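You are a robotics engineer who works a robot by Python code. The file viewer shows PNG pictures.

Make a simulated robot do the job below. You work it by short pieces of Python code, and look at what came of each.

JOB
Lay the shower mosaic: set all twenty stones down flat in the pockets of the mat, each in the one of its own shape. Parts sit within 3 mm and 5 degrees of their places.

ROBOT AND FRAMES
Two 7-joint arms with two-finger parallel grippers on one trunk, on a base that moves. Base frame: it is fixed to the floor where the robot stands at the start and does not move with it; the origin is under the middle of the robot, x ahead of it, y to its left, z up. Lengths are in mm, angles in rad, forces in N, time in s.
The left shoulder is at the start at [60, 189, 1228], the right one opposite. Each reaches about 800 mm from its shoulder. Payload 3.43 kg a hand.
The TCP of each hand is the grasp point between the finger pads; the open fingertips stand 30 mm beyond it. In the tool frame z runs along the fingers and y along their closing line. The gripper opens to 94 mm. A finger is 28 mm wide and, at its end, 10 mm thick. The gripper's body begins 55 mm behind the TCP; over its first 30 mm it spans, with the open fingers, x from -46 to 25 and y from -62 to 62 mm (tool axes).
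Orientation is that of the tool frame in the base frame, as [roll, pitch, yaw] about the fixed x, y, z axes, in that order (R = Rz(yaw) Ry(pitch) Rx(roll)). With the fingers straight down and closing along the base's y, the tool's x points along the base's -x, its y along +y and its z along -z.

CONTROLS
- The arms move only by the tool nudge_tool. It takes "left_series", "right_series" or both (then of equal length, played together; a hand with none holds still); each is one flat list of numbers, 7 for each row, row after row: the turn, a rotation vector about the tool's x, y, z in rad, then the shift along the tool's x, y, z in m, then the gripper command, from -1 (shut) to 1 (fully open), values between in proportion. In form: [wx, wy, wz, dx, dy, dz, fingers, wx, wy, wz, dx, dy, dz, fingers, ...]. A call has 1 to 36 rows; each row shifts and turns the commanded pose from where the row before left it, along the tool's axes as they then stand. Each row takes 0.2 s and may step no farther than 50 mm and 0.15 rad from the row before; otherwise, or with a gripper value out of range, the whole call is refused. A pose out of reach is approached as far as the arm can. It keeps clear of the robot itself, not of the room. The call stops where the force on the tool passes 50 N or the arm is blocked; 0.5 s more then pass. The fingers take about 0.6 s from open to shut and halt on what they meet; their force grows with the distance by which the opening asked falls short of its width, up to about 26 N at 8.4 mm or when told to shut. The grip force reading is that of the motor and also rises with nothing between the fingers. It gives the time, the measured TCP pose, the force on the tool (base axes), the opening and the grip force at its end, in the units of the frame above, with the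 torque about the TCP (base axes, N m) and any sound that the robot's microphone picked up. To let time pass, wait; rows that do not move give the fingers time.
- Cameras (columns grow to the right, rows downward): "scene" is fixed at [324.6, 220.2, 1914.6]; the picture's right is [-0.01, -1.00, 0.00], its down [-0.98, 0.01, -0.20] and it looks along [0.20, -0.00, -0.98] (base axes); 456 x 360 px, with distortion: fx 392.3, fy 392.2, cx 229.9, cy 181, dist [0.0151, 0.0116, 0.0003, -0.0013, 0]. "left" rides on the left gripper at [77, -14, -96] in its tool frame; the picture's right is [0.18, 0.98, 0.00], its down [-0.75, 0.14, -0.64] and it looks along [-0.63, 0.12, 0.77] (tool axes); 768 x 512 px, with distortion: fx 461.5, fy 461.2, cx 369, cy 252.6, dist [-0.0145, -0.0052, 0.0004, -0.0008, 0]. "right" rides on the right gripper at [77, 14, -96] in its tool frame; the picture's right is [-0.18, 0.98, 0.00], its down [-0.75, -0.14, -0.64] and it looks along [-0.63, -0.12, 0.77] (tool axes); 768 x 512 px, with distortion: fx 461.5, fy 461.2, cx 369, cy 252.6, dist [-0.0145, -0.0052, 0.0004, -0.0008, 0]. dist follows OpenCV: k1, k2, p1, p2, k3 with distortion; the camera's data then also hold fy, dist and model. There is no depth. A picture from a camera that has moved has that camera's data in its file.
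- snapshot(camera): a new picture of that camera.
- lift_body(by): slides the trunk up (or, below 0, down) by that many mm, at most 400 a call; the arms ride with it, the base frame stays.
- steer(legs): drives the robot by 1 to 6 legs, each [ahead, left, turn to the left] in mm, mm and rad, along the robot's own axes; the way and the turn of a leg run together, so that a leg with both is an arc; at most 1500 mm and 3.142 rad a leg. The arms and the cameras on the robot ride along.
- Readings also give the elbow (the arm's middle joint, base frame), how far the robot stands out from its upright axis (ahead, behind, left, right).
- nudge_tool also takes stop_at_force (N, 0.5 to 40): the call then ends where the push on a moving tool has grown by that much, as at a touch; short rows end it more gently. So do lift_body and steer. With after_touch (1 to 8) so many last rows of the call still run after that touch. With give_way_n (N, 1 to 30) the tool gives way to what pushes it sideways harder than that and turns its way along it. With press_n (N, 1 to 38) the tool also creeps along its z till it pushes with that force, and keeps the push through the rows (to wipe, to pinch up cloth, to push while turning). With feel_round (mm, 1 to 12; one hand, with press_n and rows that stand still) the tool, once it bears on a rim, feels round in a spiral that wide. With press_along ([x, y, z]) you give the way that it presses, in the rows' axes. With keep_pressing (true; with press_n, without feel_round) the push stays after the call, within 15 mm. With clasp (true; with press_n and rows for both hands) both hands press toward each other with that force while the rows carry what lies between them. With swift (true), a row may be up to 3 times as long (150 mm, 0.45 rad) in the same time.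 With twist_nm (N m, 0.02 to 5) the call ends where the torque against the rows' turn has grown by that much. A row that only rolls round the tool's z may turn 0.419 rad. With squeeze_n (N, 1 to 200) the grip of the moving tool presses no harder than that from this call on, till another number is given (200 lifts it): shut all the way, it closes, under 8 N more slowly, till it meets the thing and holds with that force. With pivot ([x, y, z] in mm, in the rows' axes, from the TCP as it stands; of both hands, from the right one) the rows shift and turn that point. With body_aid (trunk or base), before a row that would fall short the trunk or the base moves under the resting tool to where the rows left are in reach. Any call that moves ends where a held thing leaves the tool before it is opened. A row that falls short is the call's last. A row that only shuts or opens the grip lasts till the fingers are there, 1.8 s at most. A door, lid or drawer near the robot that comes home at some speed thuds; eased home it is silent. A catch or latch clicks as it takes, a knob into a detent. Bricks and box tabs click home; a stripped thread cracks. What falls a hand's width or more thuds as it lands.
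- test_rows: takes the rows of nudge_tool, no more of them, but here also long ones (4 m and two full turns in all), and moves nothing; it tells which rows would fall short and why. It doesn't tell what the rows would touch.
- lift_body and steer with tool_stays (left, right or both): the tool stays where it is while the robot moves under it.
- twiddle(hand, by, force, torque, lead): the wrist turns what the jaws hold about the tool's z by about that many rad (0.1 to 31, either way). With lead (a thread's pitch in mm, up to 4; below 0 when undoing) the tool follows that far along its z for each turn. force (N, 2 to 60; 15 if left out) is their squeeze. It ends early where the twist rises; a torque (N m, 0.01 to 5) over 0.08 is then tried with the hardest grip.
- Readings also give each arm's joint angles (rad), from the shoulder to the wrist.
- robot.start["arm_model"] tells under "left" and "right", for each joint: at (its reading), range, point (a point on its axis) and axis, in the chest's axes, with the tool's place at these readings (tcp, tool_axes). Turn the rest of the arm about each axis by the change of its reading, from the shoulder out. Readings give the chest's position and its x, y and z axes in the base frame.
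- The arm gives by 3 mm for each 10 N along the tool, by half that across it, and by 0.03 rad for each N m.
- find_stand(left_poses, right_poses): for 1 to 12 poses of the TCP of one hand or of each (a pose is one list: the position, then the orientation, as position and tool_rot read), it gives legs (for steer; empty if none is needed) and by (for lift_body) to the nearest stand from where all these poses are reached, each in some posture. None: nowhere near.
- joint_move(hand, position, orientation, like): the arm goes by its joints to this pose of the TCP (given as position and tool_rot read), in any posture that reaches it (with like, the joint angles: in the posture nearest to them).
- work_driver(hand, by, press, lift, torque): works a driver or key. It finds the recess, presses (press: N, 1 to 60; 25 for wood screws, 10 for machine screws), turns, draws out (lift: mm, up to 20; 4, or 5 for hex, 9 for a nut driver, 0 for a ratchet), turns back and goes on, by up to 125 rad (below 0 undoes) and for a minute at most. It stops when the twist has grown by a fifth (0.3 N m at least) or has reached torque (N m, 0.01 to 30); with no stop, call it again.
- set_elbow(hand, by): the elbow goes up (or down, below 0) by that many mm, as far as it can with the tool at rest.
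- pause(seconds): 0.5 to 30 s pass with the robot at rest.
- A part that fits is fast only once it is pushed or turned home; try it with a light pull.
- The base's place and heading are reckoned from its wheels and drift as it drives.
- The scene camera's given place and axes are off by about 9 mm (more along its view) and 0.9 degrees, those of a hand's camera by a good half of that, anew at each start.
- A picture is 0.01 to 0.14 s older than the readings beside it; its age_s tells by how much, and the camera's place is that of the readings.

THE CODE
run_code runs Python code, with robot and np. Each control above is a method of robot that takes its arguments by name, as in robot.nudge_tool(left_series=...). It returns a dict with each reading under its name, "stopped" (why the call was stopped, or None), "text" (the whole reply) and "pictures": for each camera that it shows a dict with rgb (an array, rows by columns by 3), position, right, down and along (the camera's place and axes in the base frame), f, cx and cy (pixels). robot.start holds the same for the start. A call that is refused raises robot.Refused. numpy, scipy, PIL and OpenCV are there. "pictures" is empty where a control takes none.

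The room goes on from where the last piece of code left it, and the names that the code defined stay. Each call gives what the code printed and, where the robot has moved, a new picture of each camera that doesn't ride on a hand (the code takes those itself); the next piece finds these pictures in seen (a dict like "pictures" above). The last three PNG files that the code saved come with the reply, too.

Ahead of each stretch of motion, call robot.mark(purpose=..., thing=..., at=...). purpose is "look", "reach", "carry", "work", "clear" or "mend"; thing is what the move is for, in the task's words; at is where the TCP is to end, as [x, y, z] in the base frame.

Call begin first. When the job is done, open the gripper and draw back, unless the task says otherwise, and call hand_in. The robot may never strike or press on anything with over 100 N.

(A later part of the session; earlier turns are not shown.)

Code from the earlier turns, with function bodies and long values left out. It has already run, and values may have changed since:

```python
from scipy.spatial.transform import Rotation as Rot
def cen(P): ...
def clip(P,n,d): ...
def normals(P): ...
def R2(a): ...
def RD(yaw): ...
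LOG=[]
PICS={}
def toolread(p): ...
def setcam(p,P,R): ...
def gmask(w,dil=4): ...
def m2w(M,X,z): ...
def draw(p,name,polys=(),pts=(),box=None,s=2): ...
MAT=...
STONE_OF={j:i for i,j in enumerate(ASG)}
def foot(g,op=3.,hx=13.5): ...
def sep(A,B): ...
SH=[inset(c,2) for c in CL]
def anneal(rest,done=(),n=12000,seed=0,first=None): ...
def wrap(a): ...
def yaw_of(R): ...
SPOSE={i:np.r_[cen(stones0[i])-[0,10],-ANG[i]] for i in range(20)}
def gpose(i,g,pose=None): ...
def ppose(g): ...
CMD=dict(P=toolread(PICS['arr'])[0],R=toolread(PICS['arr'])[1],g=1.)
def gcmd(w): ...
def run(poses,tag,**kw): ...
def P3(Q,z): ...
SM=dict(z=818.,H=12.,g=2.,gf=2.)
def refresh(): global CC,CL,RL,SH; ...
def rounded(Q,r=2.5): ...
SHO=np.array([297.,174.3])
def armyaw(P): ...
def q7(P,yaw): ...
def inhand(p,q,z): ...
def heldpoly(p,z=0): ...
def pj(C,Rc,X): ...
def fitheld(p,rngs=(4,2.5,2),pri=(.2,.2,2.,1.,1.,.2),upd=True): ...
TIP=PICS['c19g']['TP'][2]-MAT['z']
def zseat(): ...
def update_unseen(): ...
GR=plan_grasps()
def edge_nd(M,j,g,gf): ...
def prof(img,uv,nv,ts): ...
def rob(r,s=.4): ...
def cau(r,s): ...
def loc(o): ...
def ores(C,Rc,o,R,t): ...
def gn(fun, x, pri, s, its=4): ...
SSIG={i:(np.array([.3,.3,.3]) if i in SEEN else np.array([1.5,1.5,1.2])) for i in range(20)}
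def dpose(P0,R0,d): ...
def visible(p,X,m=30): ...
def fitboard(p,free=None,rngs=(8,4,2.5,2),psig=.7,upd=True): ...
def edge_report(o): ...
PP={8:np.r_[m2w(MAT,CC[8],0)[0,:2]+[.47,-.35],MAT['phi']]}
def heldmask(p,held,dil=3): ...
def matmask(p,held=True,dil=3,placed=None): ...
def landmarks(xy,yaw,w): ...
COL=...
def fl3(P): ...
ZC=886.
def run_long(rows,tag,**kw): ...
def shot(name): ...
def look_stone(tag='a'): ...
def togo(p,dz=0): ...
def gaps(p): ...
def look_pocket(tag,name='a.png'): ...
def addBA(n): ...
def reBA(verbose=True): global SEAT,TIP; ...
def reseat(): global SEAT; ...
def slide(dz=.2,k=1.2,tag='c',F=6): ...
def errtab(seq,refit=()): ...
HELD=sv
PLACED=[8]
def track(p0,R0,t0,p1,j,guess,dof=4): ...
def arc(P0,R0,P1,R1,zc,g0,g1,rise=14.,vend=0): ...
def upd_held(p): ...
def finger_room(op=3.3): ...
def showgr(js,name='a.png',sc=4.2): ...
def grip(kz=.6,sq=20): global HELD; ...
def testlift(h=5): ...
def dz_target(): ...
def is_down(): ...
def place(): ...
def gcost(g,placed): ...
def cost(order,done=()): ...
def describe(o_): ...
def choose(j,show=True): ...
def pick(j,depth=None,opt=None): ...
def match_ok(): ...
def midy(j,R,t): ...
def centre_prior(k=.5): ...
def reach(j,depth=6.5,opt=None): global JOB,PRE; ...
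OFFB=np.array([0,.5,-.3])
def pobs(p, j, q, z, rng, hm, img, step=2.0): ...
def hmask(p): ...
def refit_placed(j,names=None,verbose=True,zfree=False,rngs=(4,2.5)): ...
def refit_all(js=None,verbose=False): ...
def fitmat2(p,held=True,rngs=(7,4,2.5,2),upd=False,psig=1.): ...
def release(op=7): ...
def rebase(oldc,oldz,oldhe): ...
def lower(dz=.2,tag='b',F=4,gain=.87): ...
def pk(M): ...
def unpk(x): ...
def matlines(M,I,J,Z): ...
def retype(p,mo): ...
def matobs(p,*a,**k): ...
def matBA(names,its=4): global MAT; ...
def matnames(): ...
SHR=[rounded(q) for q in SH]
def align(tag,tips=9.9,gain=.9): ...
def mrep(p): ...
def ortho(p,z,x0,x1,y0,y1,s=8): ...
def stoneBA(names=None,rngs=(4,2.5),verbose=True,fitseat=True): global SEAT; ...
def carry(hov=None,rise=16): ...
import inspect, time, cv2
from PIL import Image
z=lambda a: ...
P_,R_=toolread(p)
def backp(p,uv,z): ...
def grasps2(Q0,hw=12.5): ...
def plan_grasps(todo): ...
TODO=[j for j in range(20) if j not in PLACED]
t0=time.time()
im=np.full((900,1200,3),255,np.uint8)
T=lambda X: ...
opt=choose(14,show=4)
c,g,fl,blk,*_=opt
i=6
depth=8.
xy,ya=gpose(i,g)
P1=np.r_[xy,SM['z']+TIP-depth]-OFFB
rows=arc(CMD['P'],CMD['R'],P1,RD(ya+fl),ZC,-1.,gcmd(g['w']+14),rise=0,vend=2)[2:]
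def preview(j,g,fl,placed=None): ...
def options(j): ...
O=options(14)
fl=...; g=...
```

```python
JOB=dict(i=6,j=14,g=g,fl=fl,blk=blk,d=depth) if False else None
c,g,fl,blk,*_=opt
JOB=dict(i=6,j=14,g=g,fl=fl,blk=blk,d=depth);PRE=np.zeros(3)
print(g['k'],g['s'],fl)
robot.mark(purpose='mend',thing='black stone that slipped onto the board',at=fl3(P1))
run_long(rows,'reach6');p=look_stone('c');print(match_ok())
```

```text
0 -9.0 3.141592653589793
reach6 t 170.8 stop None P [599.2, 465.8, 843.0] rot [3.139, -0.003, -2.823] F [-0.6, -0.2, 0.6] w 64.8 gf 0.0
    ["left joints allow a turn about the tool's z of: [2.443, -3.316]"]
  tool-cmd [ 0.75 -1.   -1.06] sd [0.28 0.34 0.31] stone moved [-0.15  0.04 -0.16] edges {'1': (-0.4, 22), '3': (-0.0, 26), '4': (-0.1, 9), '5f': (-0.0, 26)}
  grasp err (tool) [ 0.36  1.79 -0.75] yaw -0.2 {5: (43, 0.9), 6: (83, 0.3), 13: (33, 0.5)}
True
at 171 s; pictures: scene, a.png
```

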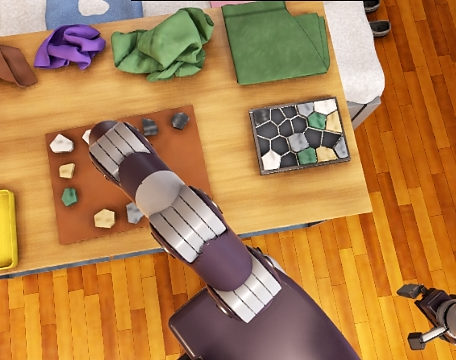

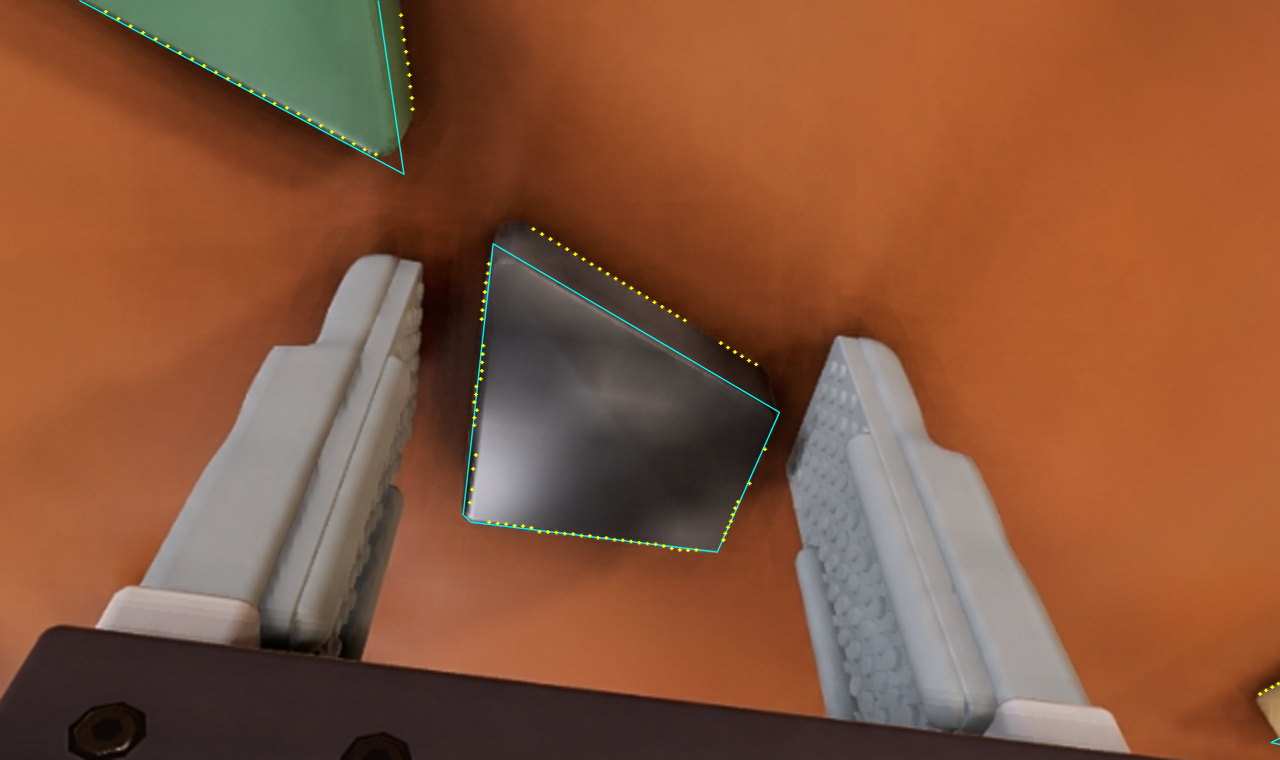

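```python
ok=grip(sq=200);print(ok)
```

```text
grip6 t 171.9 stop None P [597.5, 468.0, 843.7] rot [-3.141, 0.003, -2.822] F [0.5, 0.3, -0.7] w 47.7 gf 25.9
    ["left joints allow a turn about the tool's z of: [2.443, -3.316]"]
  tool-cmd [ 0.42 -0.93 -0.92] sd [0.27 0.34 0.3 ] stone moved [-0.25  0.1  -0.13] edges {'1': (0.1, 1), '3': (-0.2, 26), '4': (0.1, 8), '5f': (-0.2, 26)}
  depth 8.14 w expected 48.0 in hand [-9.03 -2.37 24.12] free fit (96, 158, 0.12, array([-0.36,  0.02,  0.45, -1.97,  0.62, -0.48]))
True
at 172 s; pictures: scene, b.png
```

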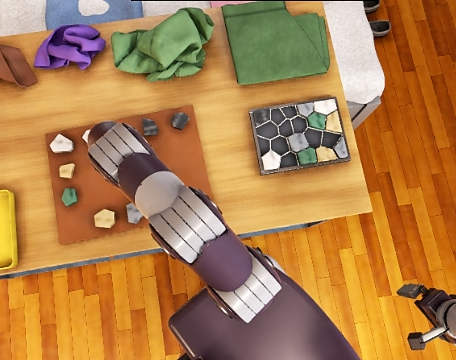

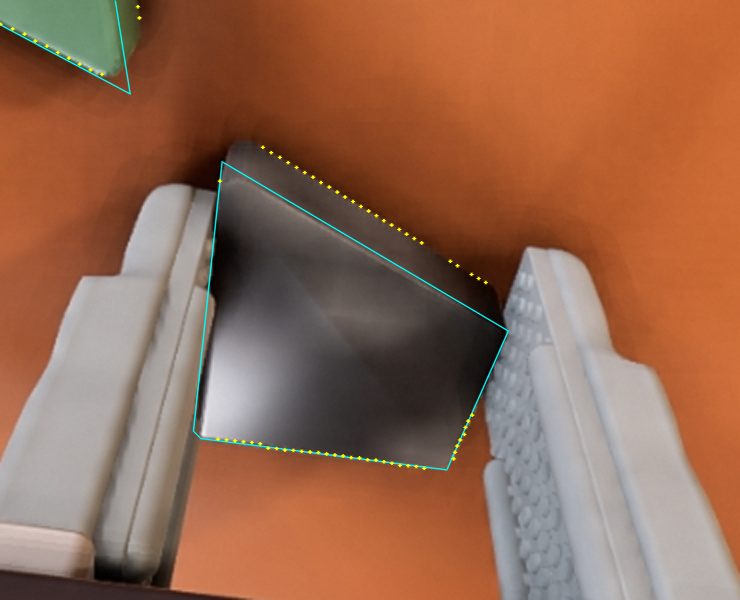

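```python
print(testlift(6))
```

```text
lift6 t 172.8 stop None P [598.3, 467.3, 849.0] rot [-3.141, 0.003, -2.822] F [0.6, 0.6, -0.6] w 47.7 gf 26.5
    ["left joints allow a turn about the tool's z of: [2.443, -3.316]"]
   after lift (97, 158, 0.18, array([-0.25,  0.01,  0.38, -1.68,  0.33, -0.42]))
True
at 173 s; pictures: scene, c.png
```

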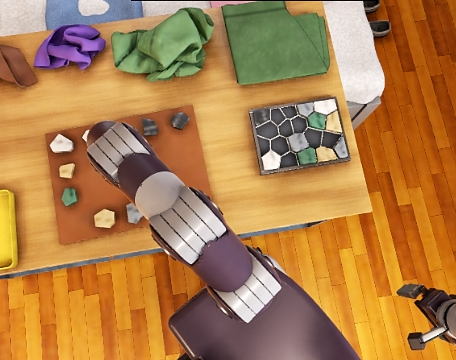

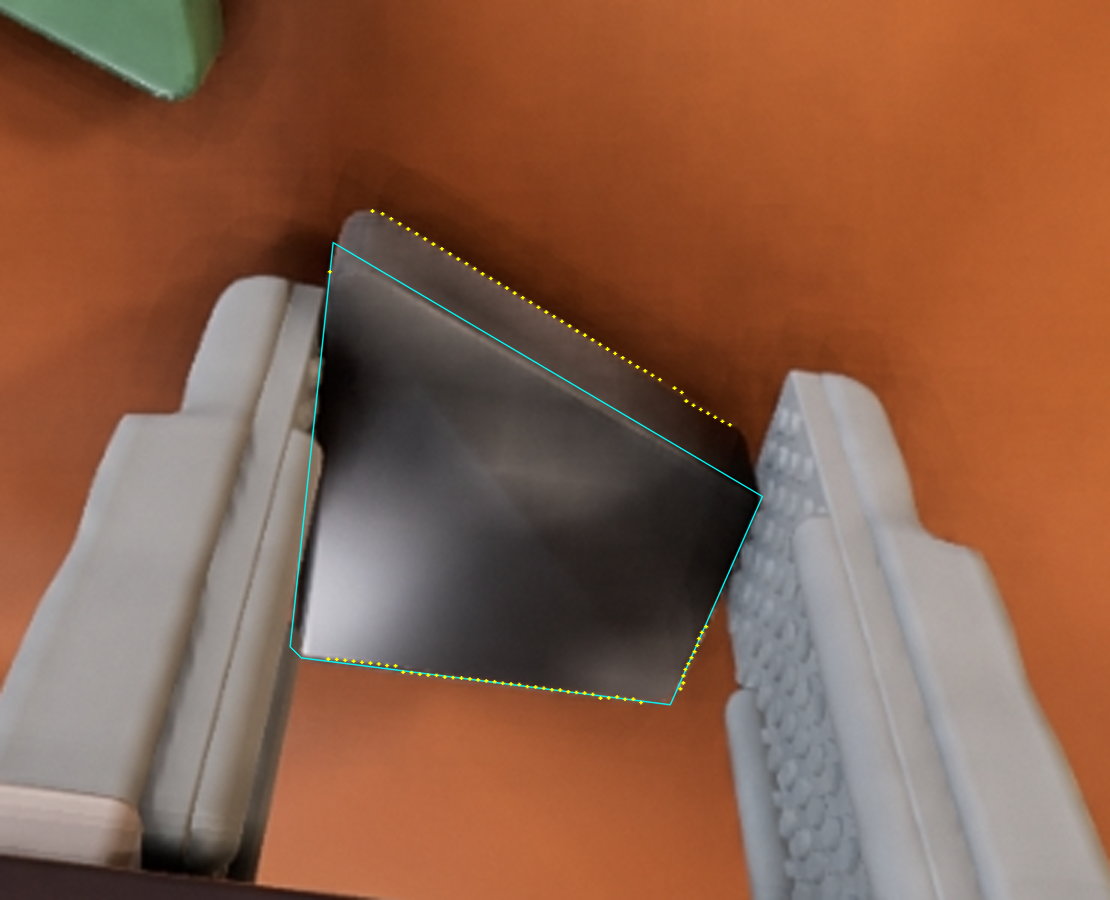

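```python
CMD['P']=CMD['P']+[.3,-1.,-.5]
p=carry(rise=12)
```

```text
carry6 t 177.9 stop None P [676.8, -108.4, 858.7] rot [3.14, 0.004, -1.795] F [0.7, -0.7, -0.7] w 47.7 gf 26.1
    ["left joints allow a turn about the tool's z of: [4.887, -0.873]"]
   mat n=167 med=0.42 sd=[0.14 0.14 0.2 ] stones={19: (16, 0.3), 9: (19, 0.3), 18: (11, 0.2), 4: (33, 0.5)} tool-cmd [-0.7  -1.03 -2.07]
   held check (97, 158, 0.37, array([ 0.99,  0.02, -1.15,  0.72, -1.91,  0.4 ]))
   to go [ 2.43  0.68 -8.79] yaw 0.26 gaps [ 2.16  3.    3.3   1.92 -1.29 -1.2 ] tips over ribs 9.59
   held (94, 158, 0.31, array([ 0.42,  0.08, -0.8 ,  0.19, -0.55,  0.16])) to go [ 2.61  1.07 -9.58] yaw 0.36
   mid (np.float64(0.09), 0.6) finger room {(-1, 9): -9.8, (1, 19): -7.7, (1, 18): -8.7} to go [ 2.79  1.03 -9.58]
at 178 s; pictures: scene, a.png
```

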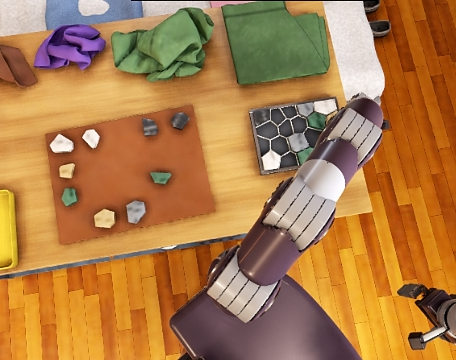

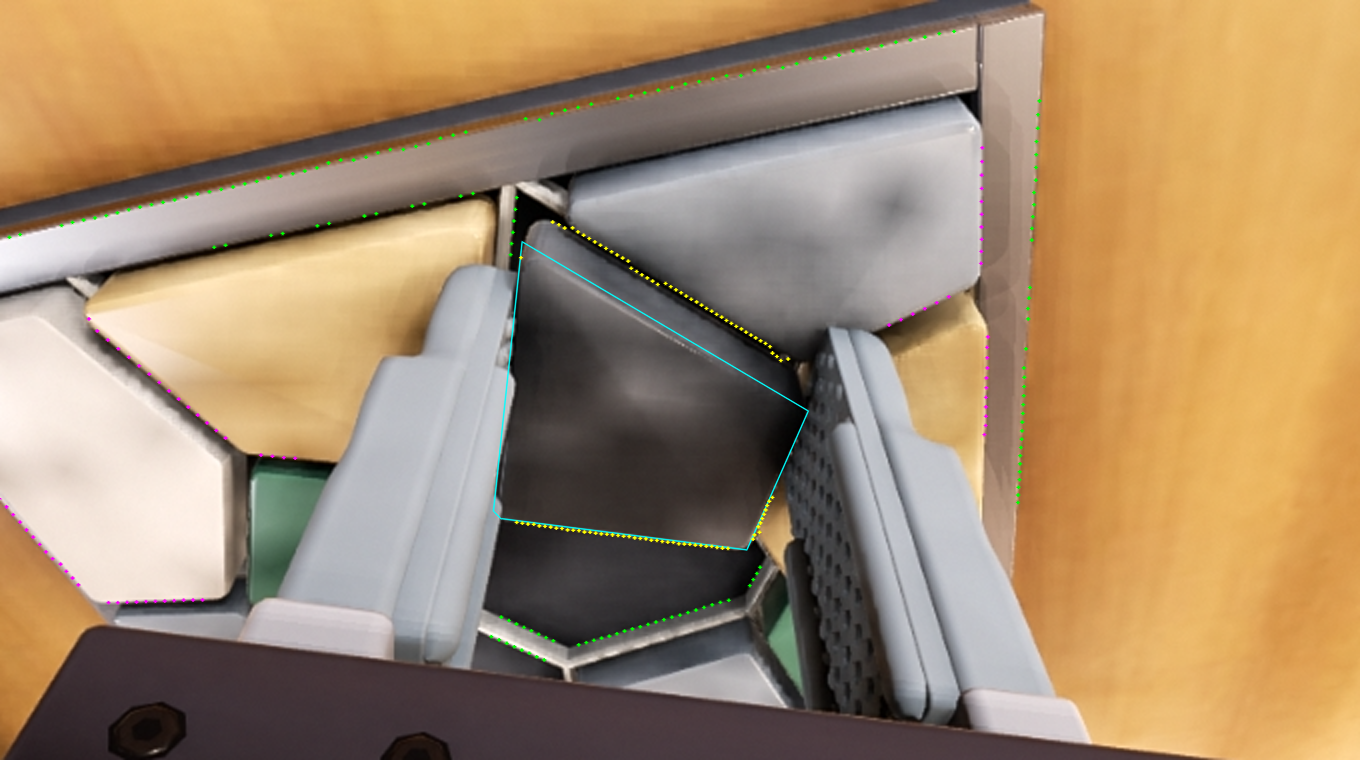

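```python
def cmp2(a,b,box=(270,90,470,300),s=4,gam=.6):
    f=lambda k:cv2.resize((255*(PICS[k]['rgb'][box[1]:box[3],box[0]:box[2]]/255.)**gam).astype(np.uint8),None,fx=s,fy=s,interpolation=cv2.INTER_CUBIC)
    A,B=f(a),f(b)
    for im in(A,B):
        for x in range(0,im.shape[1],80):
            for y in range(0,im.shape[0],80): cv2.drawMarker(im,(x,y),(255,0,0),cv2.MARKER_CROSS,7)
    return np.hstack([A,B])
Image.fromarray(cmp2('s6l','c6a')).save('b.png')
HELD['R'],HELD['t']=inhand(HELD['p'],SPOSE[6],SM['z'])
print(HELD['t'],midy(14,HELD['R'],HELD['t']))
h=fitheld(PICS['s6l'],rngs=(3,2,2),pri=(.8,.8,1.2,1.,1.,.5),upd=True);print(h,HELD['t'],midy(14,HELD['R'],HELD['t']))
print(togo(p),gaps(p))
```

```text
[-9.03 -2.37 24.12] (np.float64(0.011088379748212418), np.float64(48.10336023015957))
(96, 158, 0.15, array([-0.07,  0.03,  0.12, -0.24,  0.15, -0.05])) [-9.1  -2.34 24.25] (np.float64(0.043447155742372345), np.float64(48.096182797872316))
(array([ 2.45,  0.6 , -8.67]), np.float64(0.004100645682273196)) [ 2.24  3.07  3.3   1.87 -1.35 -1.15]
at 178 s; pictures: b.png
```

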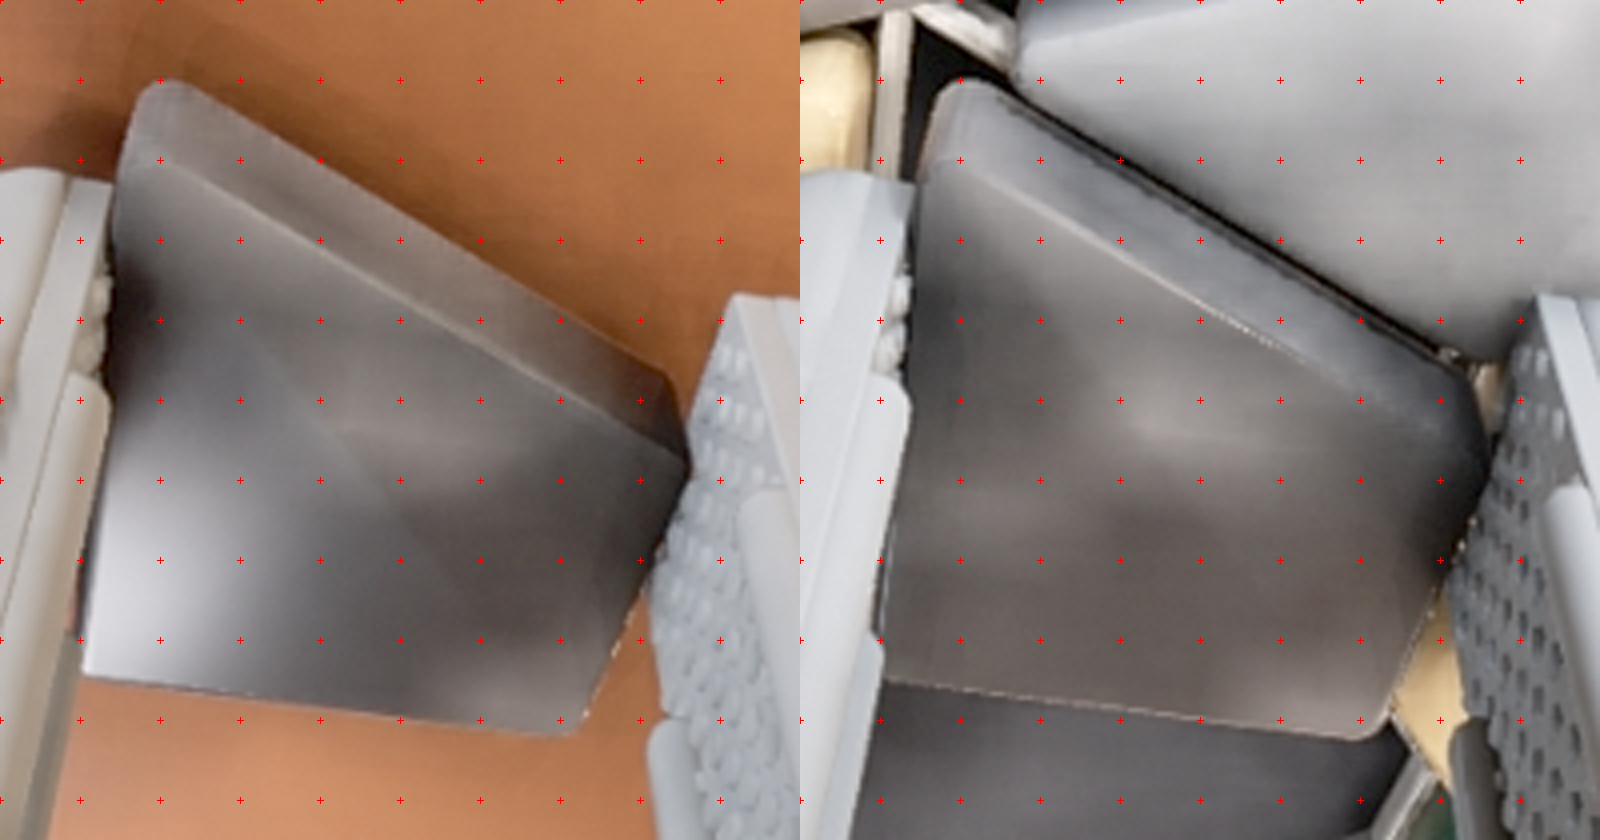

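```python
for k,q in PICS.items():
    if k[0] in 'cr' and 'TP' in q and 'cmd' in q:
        tr=toolread(q)[0];print(k,'yaw %.2f'%yaw_of(q['TR']),'TP',q['TP'],'-read',q['TP']-tr,'-cmd',q['TP']-q['cmd'][0],'tips %.1f'%(q['TP'][2]-TIP-MAT['z']))
draw(p,'a.png',[(m2w(MAT,SH[j],MAT['z']),(0,255,0)) for j in (13,14)]+[(P3(rounded((SH[k]-CC[k])@R2(PP[k][2]).T+PP[k][:2]),zseat()),(255,0,255)) for k in (4,8,9,18,19,12)]+[(heldpoly(p),(0,255,255)),(heldpoly(p,-SM['H']),(0,255,255))],box=(140,20,560,360),s=3)
```

```text
c19a yaw -0.84 TP [735.53 -70.57 898.03] -read [-0.36  0.72 -0.85] -cmd [-1.   -1.27 -0.74] tips 48.4
c19b yaw -0.84 TP [736.17 -66.05 854.8 ] -read [-0.82 -0.46  0.66] -cmd [-1.36 -0.02  0.79] tips 5.2
c9a yaw 2.00 TP [675.21  -6.18 863.12] -read [-0.12 -0.8  -0.08] -cmd [ 0.26 -0.63  1.67] tips 13.5
c9b yaw 2.01 TP [673.56  -5.71 855.1 ] -read [ 0.54 -1.51 -0.38] -cmd [-0.01 -1.5   1.3 ] tips 5.5
c9c yaw 2.02 TP [674.02  -4.41 852.51] -read [ 1.38 -0.58  0.05] -cmd [ 0.13 -1.19  1.34] tips 2.9
r9 yaw 2.02 TP [674.48  -4.74 851.5 ] -read [-0.27 -0.68  0.46] -cmd [ 0.59 -1.51  0.32] tips 1.8
c14a yaw -2.98 TP [ 651.24 -125.65  859.13] -read [ 1.41 -0.11 -0.33] -cmd [-0.82  0.26 -0.61] tips 9.5
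c14b yaw -2.97 TP [ 651.42 -126.49  851.9 ] -read [ 0.45 -0.47  0.45] -cmd [-0.27  0.49  0.31] tips 2.2
r14 yaw -2.97 TP [ 651.33 -126.54  851.48] -read [ 0.5  -0.62  0.43] -cmd [-0.36  0.44 -0.11] tips 1.8
c7a yaw -1.80 TP [ 738.73 -114.12  861.09] -read [-0.23  1.27 -0.03] -cmd [-0.61 -0.4   0.62] tips 11.4
c7b yaw -1.80 TP [ 739.37 -113.57  851.27] -read [-0.61  0.39 -0.51] -cmd [0.01 0.11 1.07] tips 1.6
r7 yaw -1.80 TP [ 739.66 -112.56  850.92] -read [-0.13  0.48  0.2 ] -cmd [0.3  1.12 0.25] tips 1.3
c15a yaw -3.10 TP [782.49 -27.19 860.67] -read [ 1.2  -0.24  0.25] -cmd [ 1.75  1.75 -0.05] tips 11.0
c18a yaw -0.04 TP [759.37  97.49 859.94] -read [-0.86 -1.32  0.26] -cmd [-0.22 -0.8   1.92] tips 10.3
c18b yaw -0.06 TP [759.34  98.23 850.12] -read [-0.63 -2.4   0.47] -cmd [-0.39 -0.35  2.29] tips 0.5
r18 yaw -0.06 TP [759.57  98.23 849.93] -read [-0.57 -2.28  0.49] -cmd [-0.16 -0.35  2.1 ] tips 0.3
c11a yaw -3.02 TP [632.9  -29.73 858.98] -read [ 0.66 -0.15  0.81] -cmd [ 1.46 -0.51  1.25] tips 9.3
c11b yaw -3.02 TP [630.3  -29.6  850.02] -read [ 1.92 -0.48  0.33] -cmd [ 1.61 -1.1   1.4 ] tips 0.4
r11 yaw -3.02 TP [629.82 -28.91 849.31] -read [ 0.83 -0.1   0.12] -cmd [ 1.13 -0.41  0.68] tips -0.3
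c8a yaw -1.39 TP [641.25 -75.89 858.92] -read [0.85 1.   1.19] -cmd [1.66 0.81 0.83] tips 9.3
c8b yaw -1.40 TP [638.84 -77.19 850.21] -read [1.12 0.83 0.58] -cmd [1.03 1.04 1.05] tips 0.6
r8 yaw -1.40 TP [638.67 -76.61 849.93] -read [1.18 0.93 0.28] -cmd [0.86 1.61 0.77] tips 0.3
c15b yaw -3.10 TP [779.38 -30.   851.38] -read [ 0.05 -1.04  0.51] -cmd [1.3  0.91 1.57] tips 1.7
r15 yaw -3.10 TP [778.76 -30.17 850.43] -read [ 0.42 -1.27  1.14] -cmd [0.68 0.74 0.63] tips 0.8
c12a yaw 2.28 TP [616.05  71.26 858.66] -read [ 1.47 -0.95  0.3 ] -cmd [ 2.42 -0.94  0.66] tips 9.0
c12b yaw 2.27 TP [615.72  72.52 850.17] -read [ 0.77 -1.2  -0.07] -cmd [ 2.69 -0.81  0.92] tips 0.5
r12 yaw 2.27 TP [615.55  72.18 850.03] -read [ 0.4  -1.67 -0.24] -cmd [ 2.52 -1.16  0.78] tips 0.4
c2a yaw 1.74 TP [778.35 -90.89 861.08] -read [ 0.34 -1.57  1.  ] -cmd [ 1.07 -1.44 -0.18] tips 11.4
c2b yaw 1.74 TP [779.4  -89.09 861.5 ] -read [ 1.25 -2.    0.24] -cmd [ 1.41 -0.95  1.83] tips 11.8
c2c yaw 1.74 TP [778.82 -88.91 859.47] -read [ 0.39 -1.47  1.32] -cmd [ 1.03 -0.45  1.61] tips 9.8
r2 yaw 1.74 TP [779.47 -89.18 859.37] -read [ 0.97 -0.91  0.88] -cmd [ 1.68 -0.72  1.52] tips 9.7
c6a yaw 1.35 TP [ 676.84 -109.72  859.24] -read [-0.52 -1.23 -0.39] -cmd [-0.7  -1.03 -2.07] tips 9.6
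at 178 s; pictures: a.png
```

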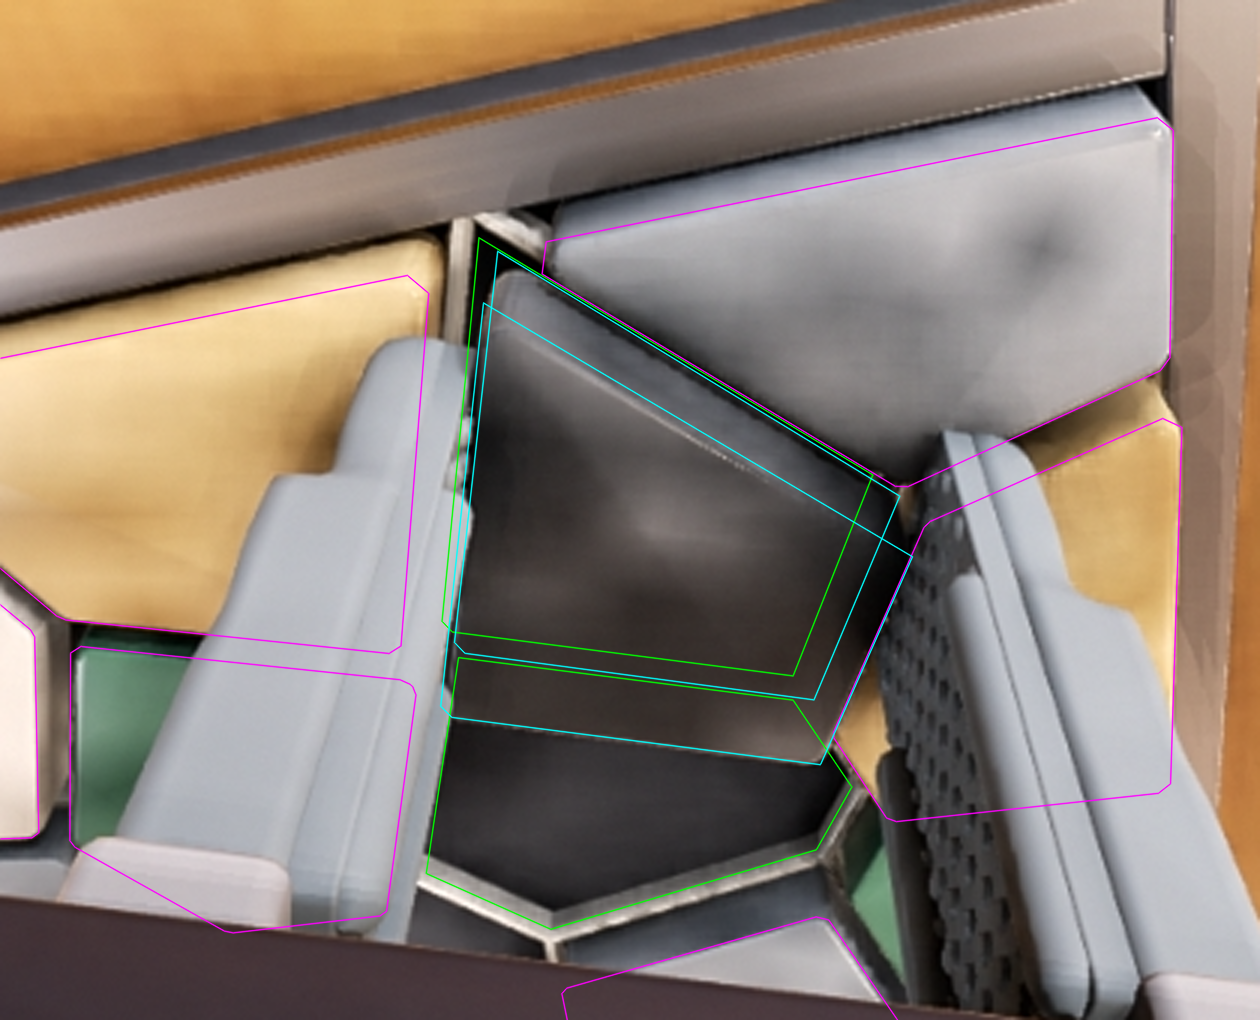

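```python
def align(tag,tips=10.4,gain=.9):
    p=JOB['p'];e,ey=togo(p);P0=CMD['P'].copy();R1=RD(yaw_of(CMD['R'])+ey)
    dz=tips-(p['TP'][2]-TIP-MAT['z']);dz=dz if abs(dz)>.4 else 0;P1=P0+np.r_[e[:2]*gain,dz]
    first=np.r_[P0[:2]+e[:2]*.2,P1[2]] if dz>0 else np.r_[P1[:2],P0[2]+dz*.5]
    r=run([(first,R1,-1.)]+[(P1,R1,-1.)]*2,f"align{HELD['i']}")
    return look_pocket(tag,'b.png')
centre_prior(.35)
p=align('b',tips=10.5)
```

```text
align6 t 178.7 stop None P [679.0, -107.5, 858.9] rot [3.139, 0.003, -1.786] F [-0.3, -0.3, -1.7] w 47.7 gf 26.2
    ["left joints allow a turn about the tool's z of: [4.887, -0.873]"]
   mat n=175 med=0.40 sd=[0.14 0.14 0.2 ] stones={19: (39, 0.2), 9: (19, 0.3), 18: (13, 0.1), 4: (34, 1.1)} tool-cmd [-1.18 -0.86 -1.73]
   held check (91, 158, 0.11, array([ 0.05,  0.16, -0.46,  0.38, -0.67, -0.21]))
   to go [ 0.81 -0.1  -9.91] yaw -0.27 gaps [ 2.78  1.69  1.62  0.85 -0.13  0.36] tips over ribs 10.84
at 179 s; pictures: scene, b.png
```

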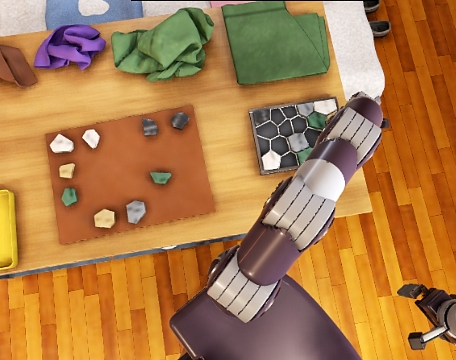

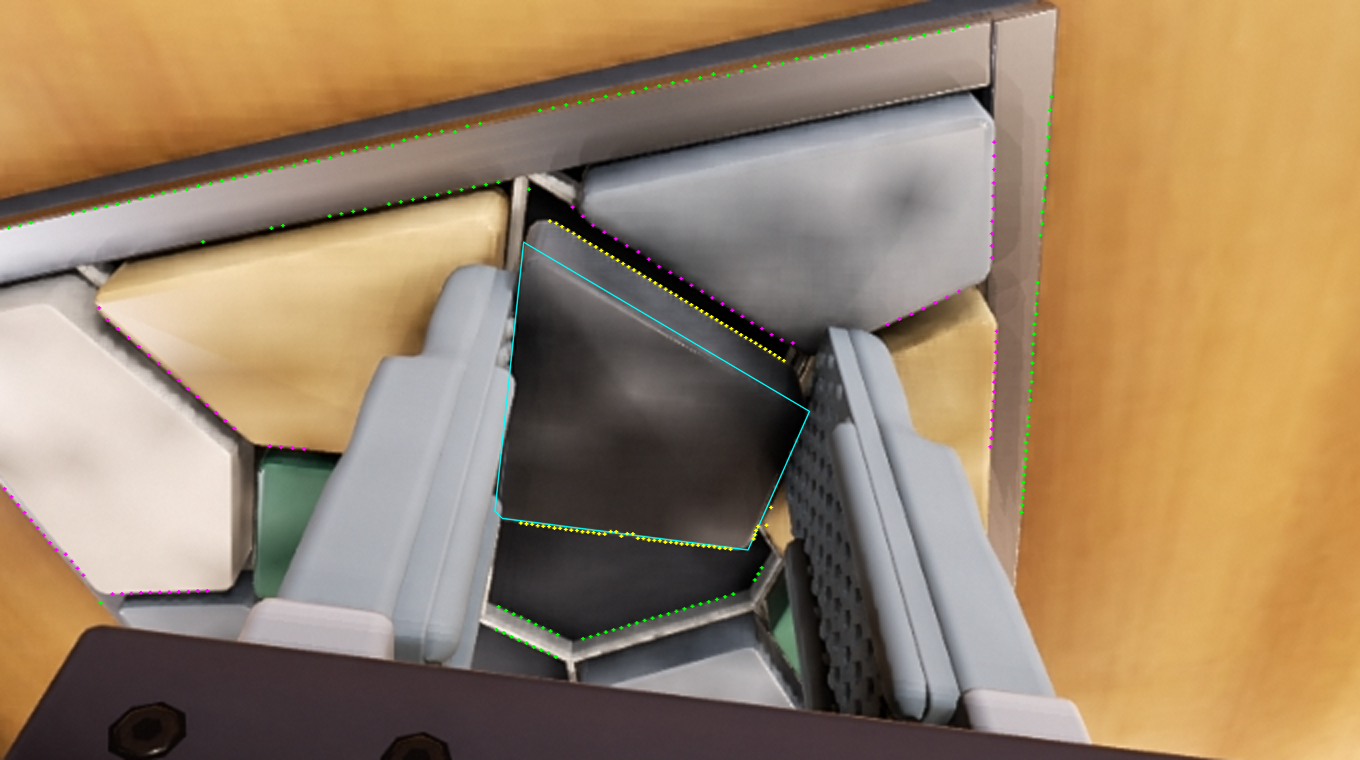

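```python
p=align('c',tips=10.15,gain=1.)
```

```text
align6 t 179.4 stop None P [679.5, -108.0, 860.1] rot [3.139, 0.003, -1.786] F [-1.0, -0.3, -1.3] w 47.7 gf 26.4
    ["left joints allow a turn about the tool's z of: [4.887, -0.873]"]
   mat n=165 med=0.43 sd=[0.14 0.15 0.2 ] stones={19: (37, 0.2), 9: (18, 0.3), 18: (15, 0.1), 4: (35, 0.9)} tool-cmd [-0.98 -1.12 -1.73]
   held check (96, 158, 0.13, array([ 0.28, -0.19, -0.64,  0.29, -1.06, -0.31]))
   to go [-0.23  0.22 -9.23] yaw -0.25 gaps [2.29 0.59 0.88 0.96 0.98 0.73] tips over ribs 10.15
at 179 s; pictures: scene, b.png
```

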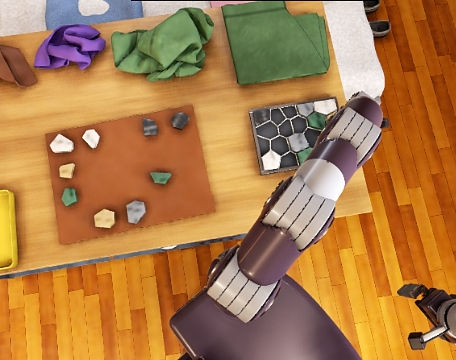

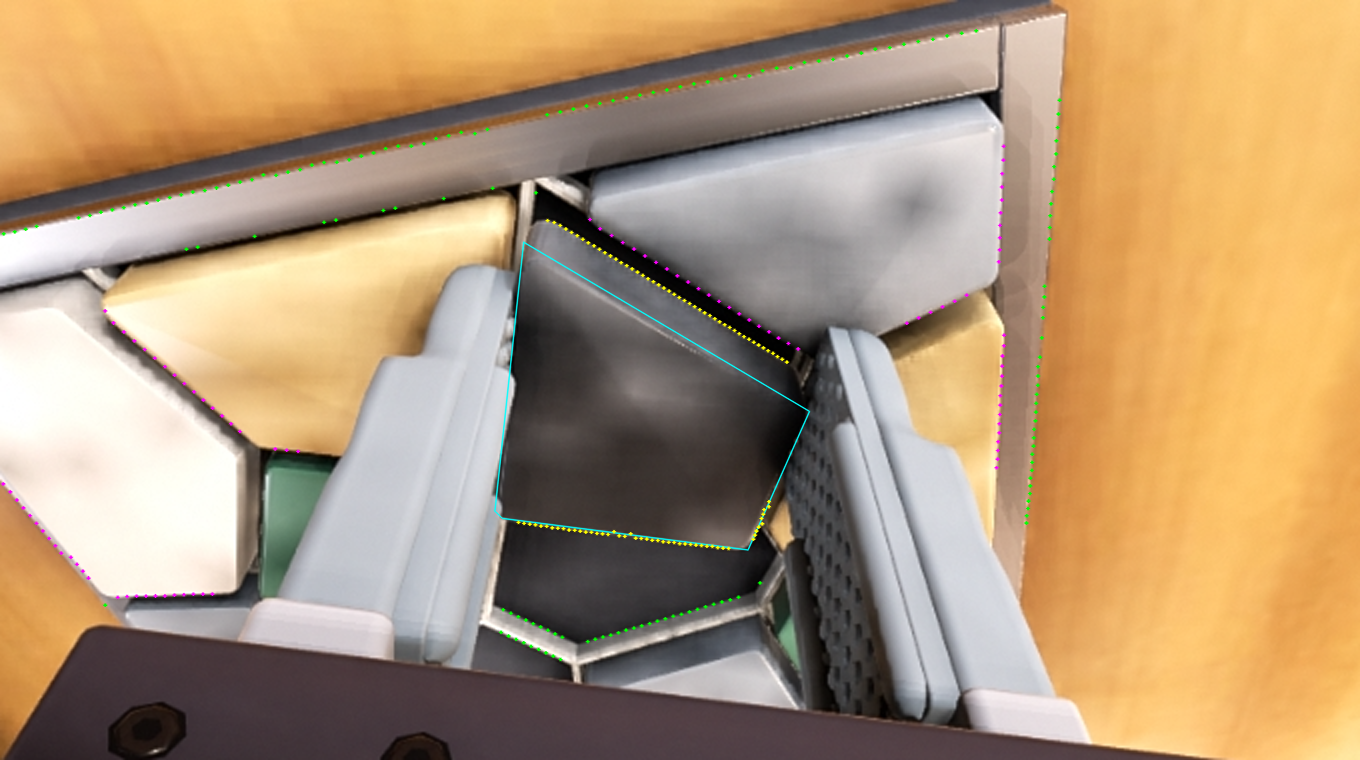

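```python
ok=release();print(ok)
```

```text
rel6 t 180.2 stop None P [679.5, -108.4, 860.1] rot [3.137, 0.003, -1.794] F [-0.7, -0.2, 0.8] w 54.8 gf 0.1
    ["left joints allow a turn about the tool's z of: [4.887, -0.873]"]
   mat n=169 med=0.46 sd=[0.11 0.16 0.2 ] stones={19: (37, 0.1), 9: (15, 0.2), 18: (10, 0.2), 4: (32, 0.6), 14: (19, 0.1)} tool-cmd [-0.92 -1.49 -1.73]
   stone moved [ 0.06 -0.67 -9.16  0.21] corr {3: 0.98, 5: 0.74} top over seat 0.06 off centre [ 0.26 -0.87] turn 0.7
True
at 180 s; pictures: scene, c.png
```

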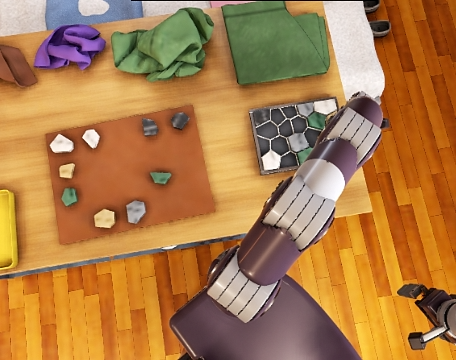

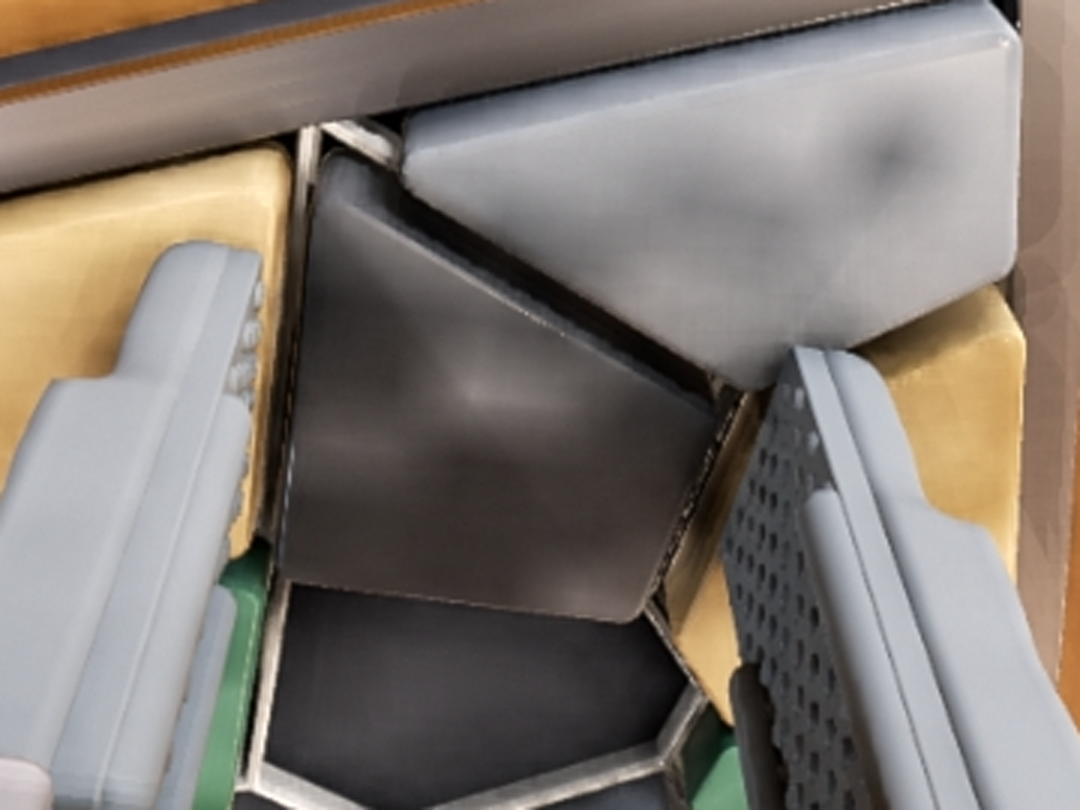

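```python
def ppoly(k): return P3(rounded((SH[k]-CC[k])@R2(PP[k][2]).T+PP[k][:2]),zseat())
q=PICS['r6'];draw(q,'a.png',[(ppoly(k),(255,0,255)) for k in (14,9,18,19)],box=(240,60,500,300),s=4)
TODO=[j for j in range(20) if j not in PLACED]
for sd_ in range(3):
    c,o=anneal(TODO,done=PLACED,n=4000,seed=sd_);print(round(c,2),describe(o))
for j in TODO:
    i=STONE_OF[j];print(j,i,COL[i],SPOSE[i],'dist',round(np.linalg.norm(SPOSE[i][:2]-SHO)),'pocket',round(np.linalg.norm(m2w(MAT,CC[j],0)[0,:2]-SHO)))
```

```text
6.63 P1(k0 s1 xc3) P16*(k4 s7 xc7) P13*(k2 s-6 xc-6) P2(k0 s2 xc3) P10(k0 s-12 xc-12) P5*(k2 s-2 xc-2) P7*(k0 s0 xc1) P11*(k2 s2 xc2) P6*(k1 s-5 xc-5)
6.63 P2(k0 s2 xc3) P1(k0 s1 xc3) P6*(k1 s-5 xc-5) P10(k0 s-12 xc-12) P5*(k2 s-2 xc-2) P7*(k0 s0 xc1) P11*(k2 s2 xc2) P13*(k2 s-6 xc-6) P16*(k4 s7 xc7)
6.63 P13*(k2 s-6 xc-6) P16*(k4 s7 xc7) P10(k0 s-12 xc-12) P11*(k2 s2 xc2) P2(k0 s2 xc3) P7*(k0 s0 xc1) P1(k0 s1 xc3) P5*(k2 s-2 xc-2) P6*(k1 s-5 xc-5)
1 10 green [512.25 644.75  -0.06] dist 517 pocket 473
2 5 sand [586.85 658.76  -1.71] dist 565 pocket 497
5 17 grey [471.27 458.42  -4.87] dist 333 pocket 424
6 1 white [685.17 595.45  -2.41] dist 573 pocket 444
7 4 black [740.56 342.59  -3.74] dist 474 pocket 470
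10 13 green [568.47 392.2   -1.6 ] dist 348 pocket 376
11 16 sand [450.06 542.5   -1.74] dist 399 pocket 389
13 0 white [664.86 678.89  -4.89] dist 624 pocket 453
16 3 black [718.51 429.8   -1.45] dist 493 pocket 357
at 180 s; pictures: a.png
```

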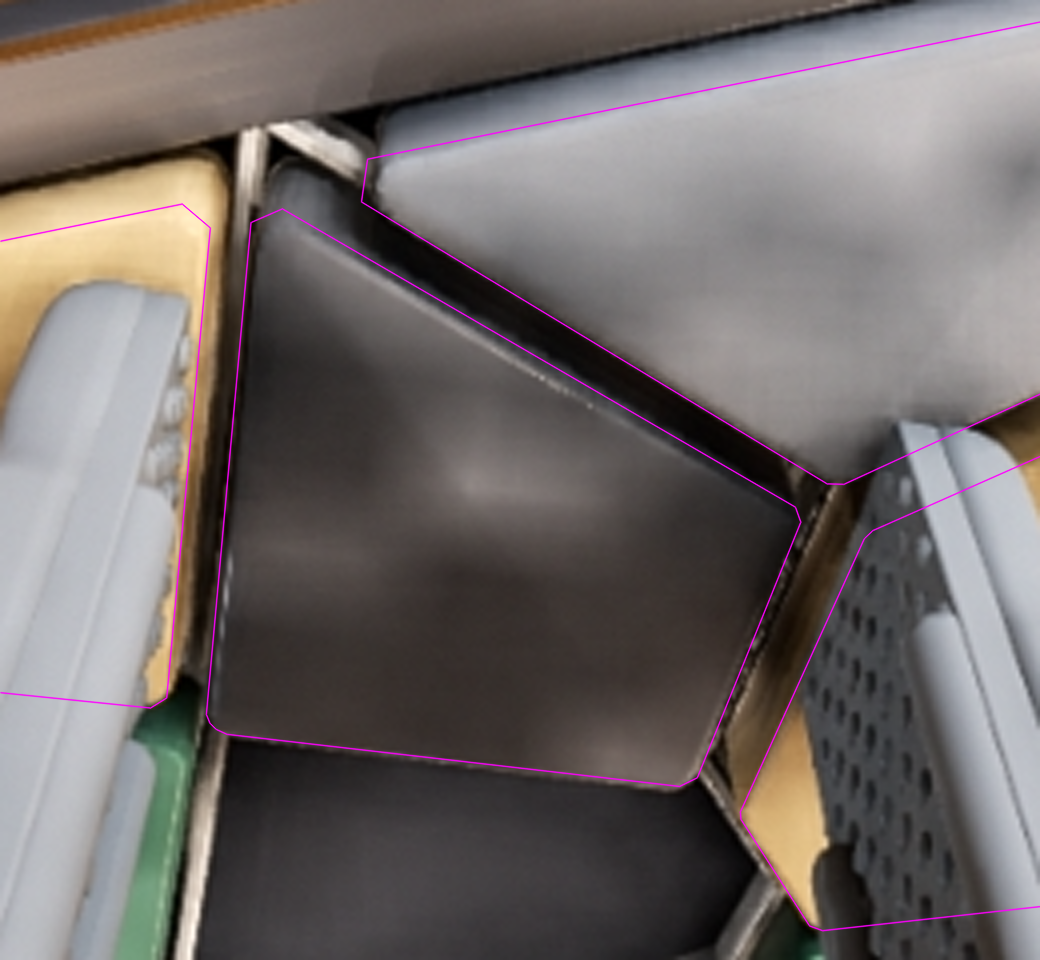

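```python
def rv(l): return Rot.from_matrix(Rot.from_euler('xyz',l['left_tool_rot']).as_matrix()@l['cmd'][1].T).as_rotvec()*1000
L=[l for l in LOG if 'cmd' in l];k=[n for n,l in enumerate(L) if l['tag']=='carry6'][0]
A=np.array([rv(l) for l in L[k-30:k]]);B=np.array([rv(l) for l in L[k+1:]])
print(A.mean(0),A.std(0));print(B,B.mean(0))
for l in L[k-14:]: print(l['tag'],np.array(l['left_position'])-l['cmd'][0],rv(l))
```

```text
[-0.06 -0.54  3.2 ] [2.61 2.01 2.36]
[[ 1.51  3.66 -4.42]
 [ 0.38 -3.03 -0.78]
 [ 0.38 -3.03 -0.78]
 [ 4.25  0.67 -4.67]
 [ 3.48  1.89  0.23]
 [ 3.49  1.88  4.89]
 [ 3.94  3.82 -3.1 ]] [ 2.49  0.84 -1.23]
rel15 [ 0.52  1.81 -0.81] [ 2.63 -0.91  6.65]
reach12 [ 0.45  0.39 -0.6 ] [-2.7  -3.35  0.43]
grip12 [-1.08  1.02 -1.27] [-3.78 -1.44  3.39]
carry12 [ 1.47  0.61 -0.5 ] [2.67 1.49 4.93]
set12 [2.07 0.26 0.25] [-3.2   0.71  4.54]
rel12 [ 2.07 -0.04  0.15] [-0.38  0.46  2.54]
reach2 [-0.17  1.07 -1.1 ] [ 0.54 -0.25 -0.94]
grip2 [ 1.43  0.87 -0.3 ] [ 2.29  1.14 -0.95]
carry2 [ 1.12 -0.04 -1.66] [1.53 2.9  0.66]
align2 [-0.49  1.04  0.33] [1.36 3.88 3.85]
align2 [ 0.71  1.06 -0.86] [-1.25  1.41  0.33]
rel2 [ 0.01  0.16 -0.46] [-1.25  1.41  2.33]
reach6 [ 0.33  1.24 -0.9 ] [-4.27 -2.62  4.07]
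grip6 [-0.54  1.44 -1.65] [-6.25 -2.89  5.  ]
carry6 [-38.51 401.68  25.18] [   6.17    5.11 -687.83]
reach6 [ 0.44 -1.13 -1.1 ] [ 1.51  3.66 -4.42]
grip6 [-0.36 -0.52 -0.86] [ 0.38 -3.03 -0.78]
lift6 [ 0.44 -1.22 -1.56] [ 0.38 -3.03 -0.78]
carry6 [-0.73  0.29 -2.6 ] [ 4.25  0.67 -4.67]
align6 [-0.91  0.69 -3.32] [3.48 1.89 0.23]
align6 [-1.22  0.29 -1.43] [3.49 1.88 4.89]
rel6 [-1.22 -0.11 -1.43] [ 3.94  3.82 -3.1 ]
at 180 s; pictures: none, as the robot has not moved
```

```python
CMD['R']=Rot.from_rotvec([.0033,.001,-.0044]).as_matrix()@CMD['R'];CMD['P']=CMD['P']+[-1.45,-1.2,-2.4]
for j in (1,10): opt=choose(j,show=3)
```

```text
P1 S10 c=1.44 k=0 s=1.0 xc=2.9 mg=10 w=50.5 blk=False clr=13 q7=0.37,2.00 turn=0.17,0.22 lm=80
  P1 S10 c=2.22 k=0 s=1.0 xc=2.9 mg=10 w=50.5 blk=False clr=13 q7=-2.77,-1.14 turn=2.97,0.22 lm=83
  P1 S10 c=2.63 k=0 s=-2.0 xc=2.9 mg=8 w=50.5 blk=False clr=13 q7=0.37,2.01 turn=0.17,0.22 lm=87
  P1 S10 c=3.41 k=0 s=-2.0 xc=2.9 mg=8 w=50.5 blk=False clr=13 q7=-2.77,-1.14 turn=2.97,0.22 lm=72
  P10 S13 c=2.65 k=0 s=-12.0 xc=-12.1 mg=12 w=31.7 blk=False clr=46 q7=-2.25,0.38 turn=2.95,1.77 lm=75
at 180 s; pictures: none, as the robot has not moved
```

```python
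ok=pick(1,depth=9.);print(ok)
```

```text
P1 S10 c=1.44 k=0 s=1.0 xc=2.9 mg=10 w=50.5 blk=False clr=13 q7=0.37,2.00 turn=0.17,0.22 lm=80
  P1 S10 c=2.22 k=0 s=1.0 xc=2.9 mg=10 w=50.5 blk=False clr=13 q7=-2.77,-1.14 turn=2.97,0.22 lm=83
reach10 t 186.4 stop None P [508.1, 644.9, 842.8] rot [-3.138, 0.002, -1.621] F [-0.2, -0.1, 0.3] w 64.3 gf 0.2
    ["left joints allow a turn about the tool's z of: [3.316, -2.618]"]
  tool-cmd [-0.73 -0.63  0.38] sd [0.21 0.28 0.33] stone moved [-0.06 -0.03  0.05] edges {'0': (-0.7, 13), '1': (-0.0, 18), '2': (-0.4, 14), '4f': (-0.3, 21)}
  grasp err (tool) [-1.13 -0.61  0.68] yaw -0.2 {5: (48, 0.1), 10: (66, 0.3)}
grip10 t 187.5 stop None P [509.0, 647.3, 843.0] rot [-3.138, -0.002, -1.623] F [0.3, 0.4, 0.5] w 49.8 gf 25.8
    ["left joints allow a turn about the tool's z of: [3.316, -2.618]"]
  tool-cmd [-0.57 -0.24  0.48] sd [0.29 0.33 0.34] stone moved [-0.04  0.71  0.1 ] edges {'1': (-0.0, 17), '2': (-0.1, 11), '4f': (-0.3, 21)}
  depth 8.62 w expected 50.5 in hand [ 0.64 -1.43 23.64] free fit (73, 97, 0.08, array([-0.4 ,  0.03,  0.72,  0.05, -1.05,  0.13]))
True
at 188 s; pictures: scene, a.png, b.png
```

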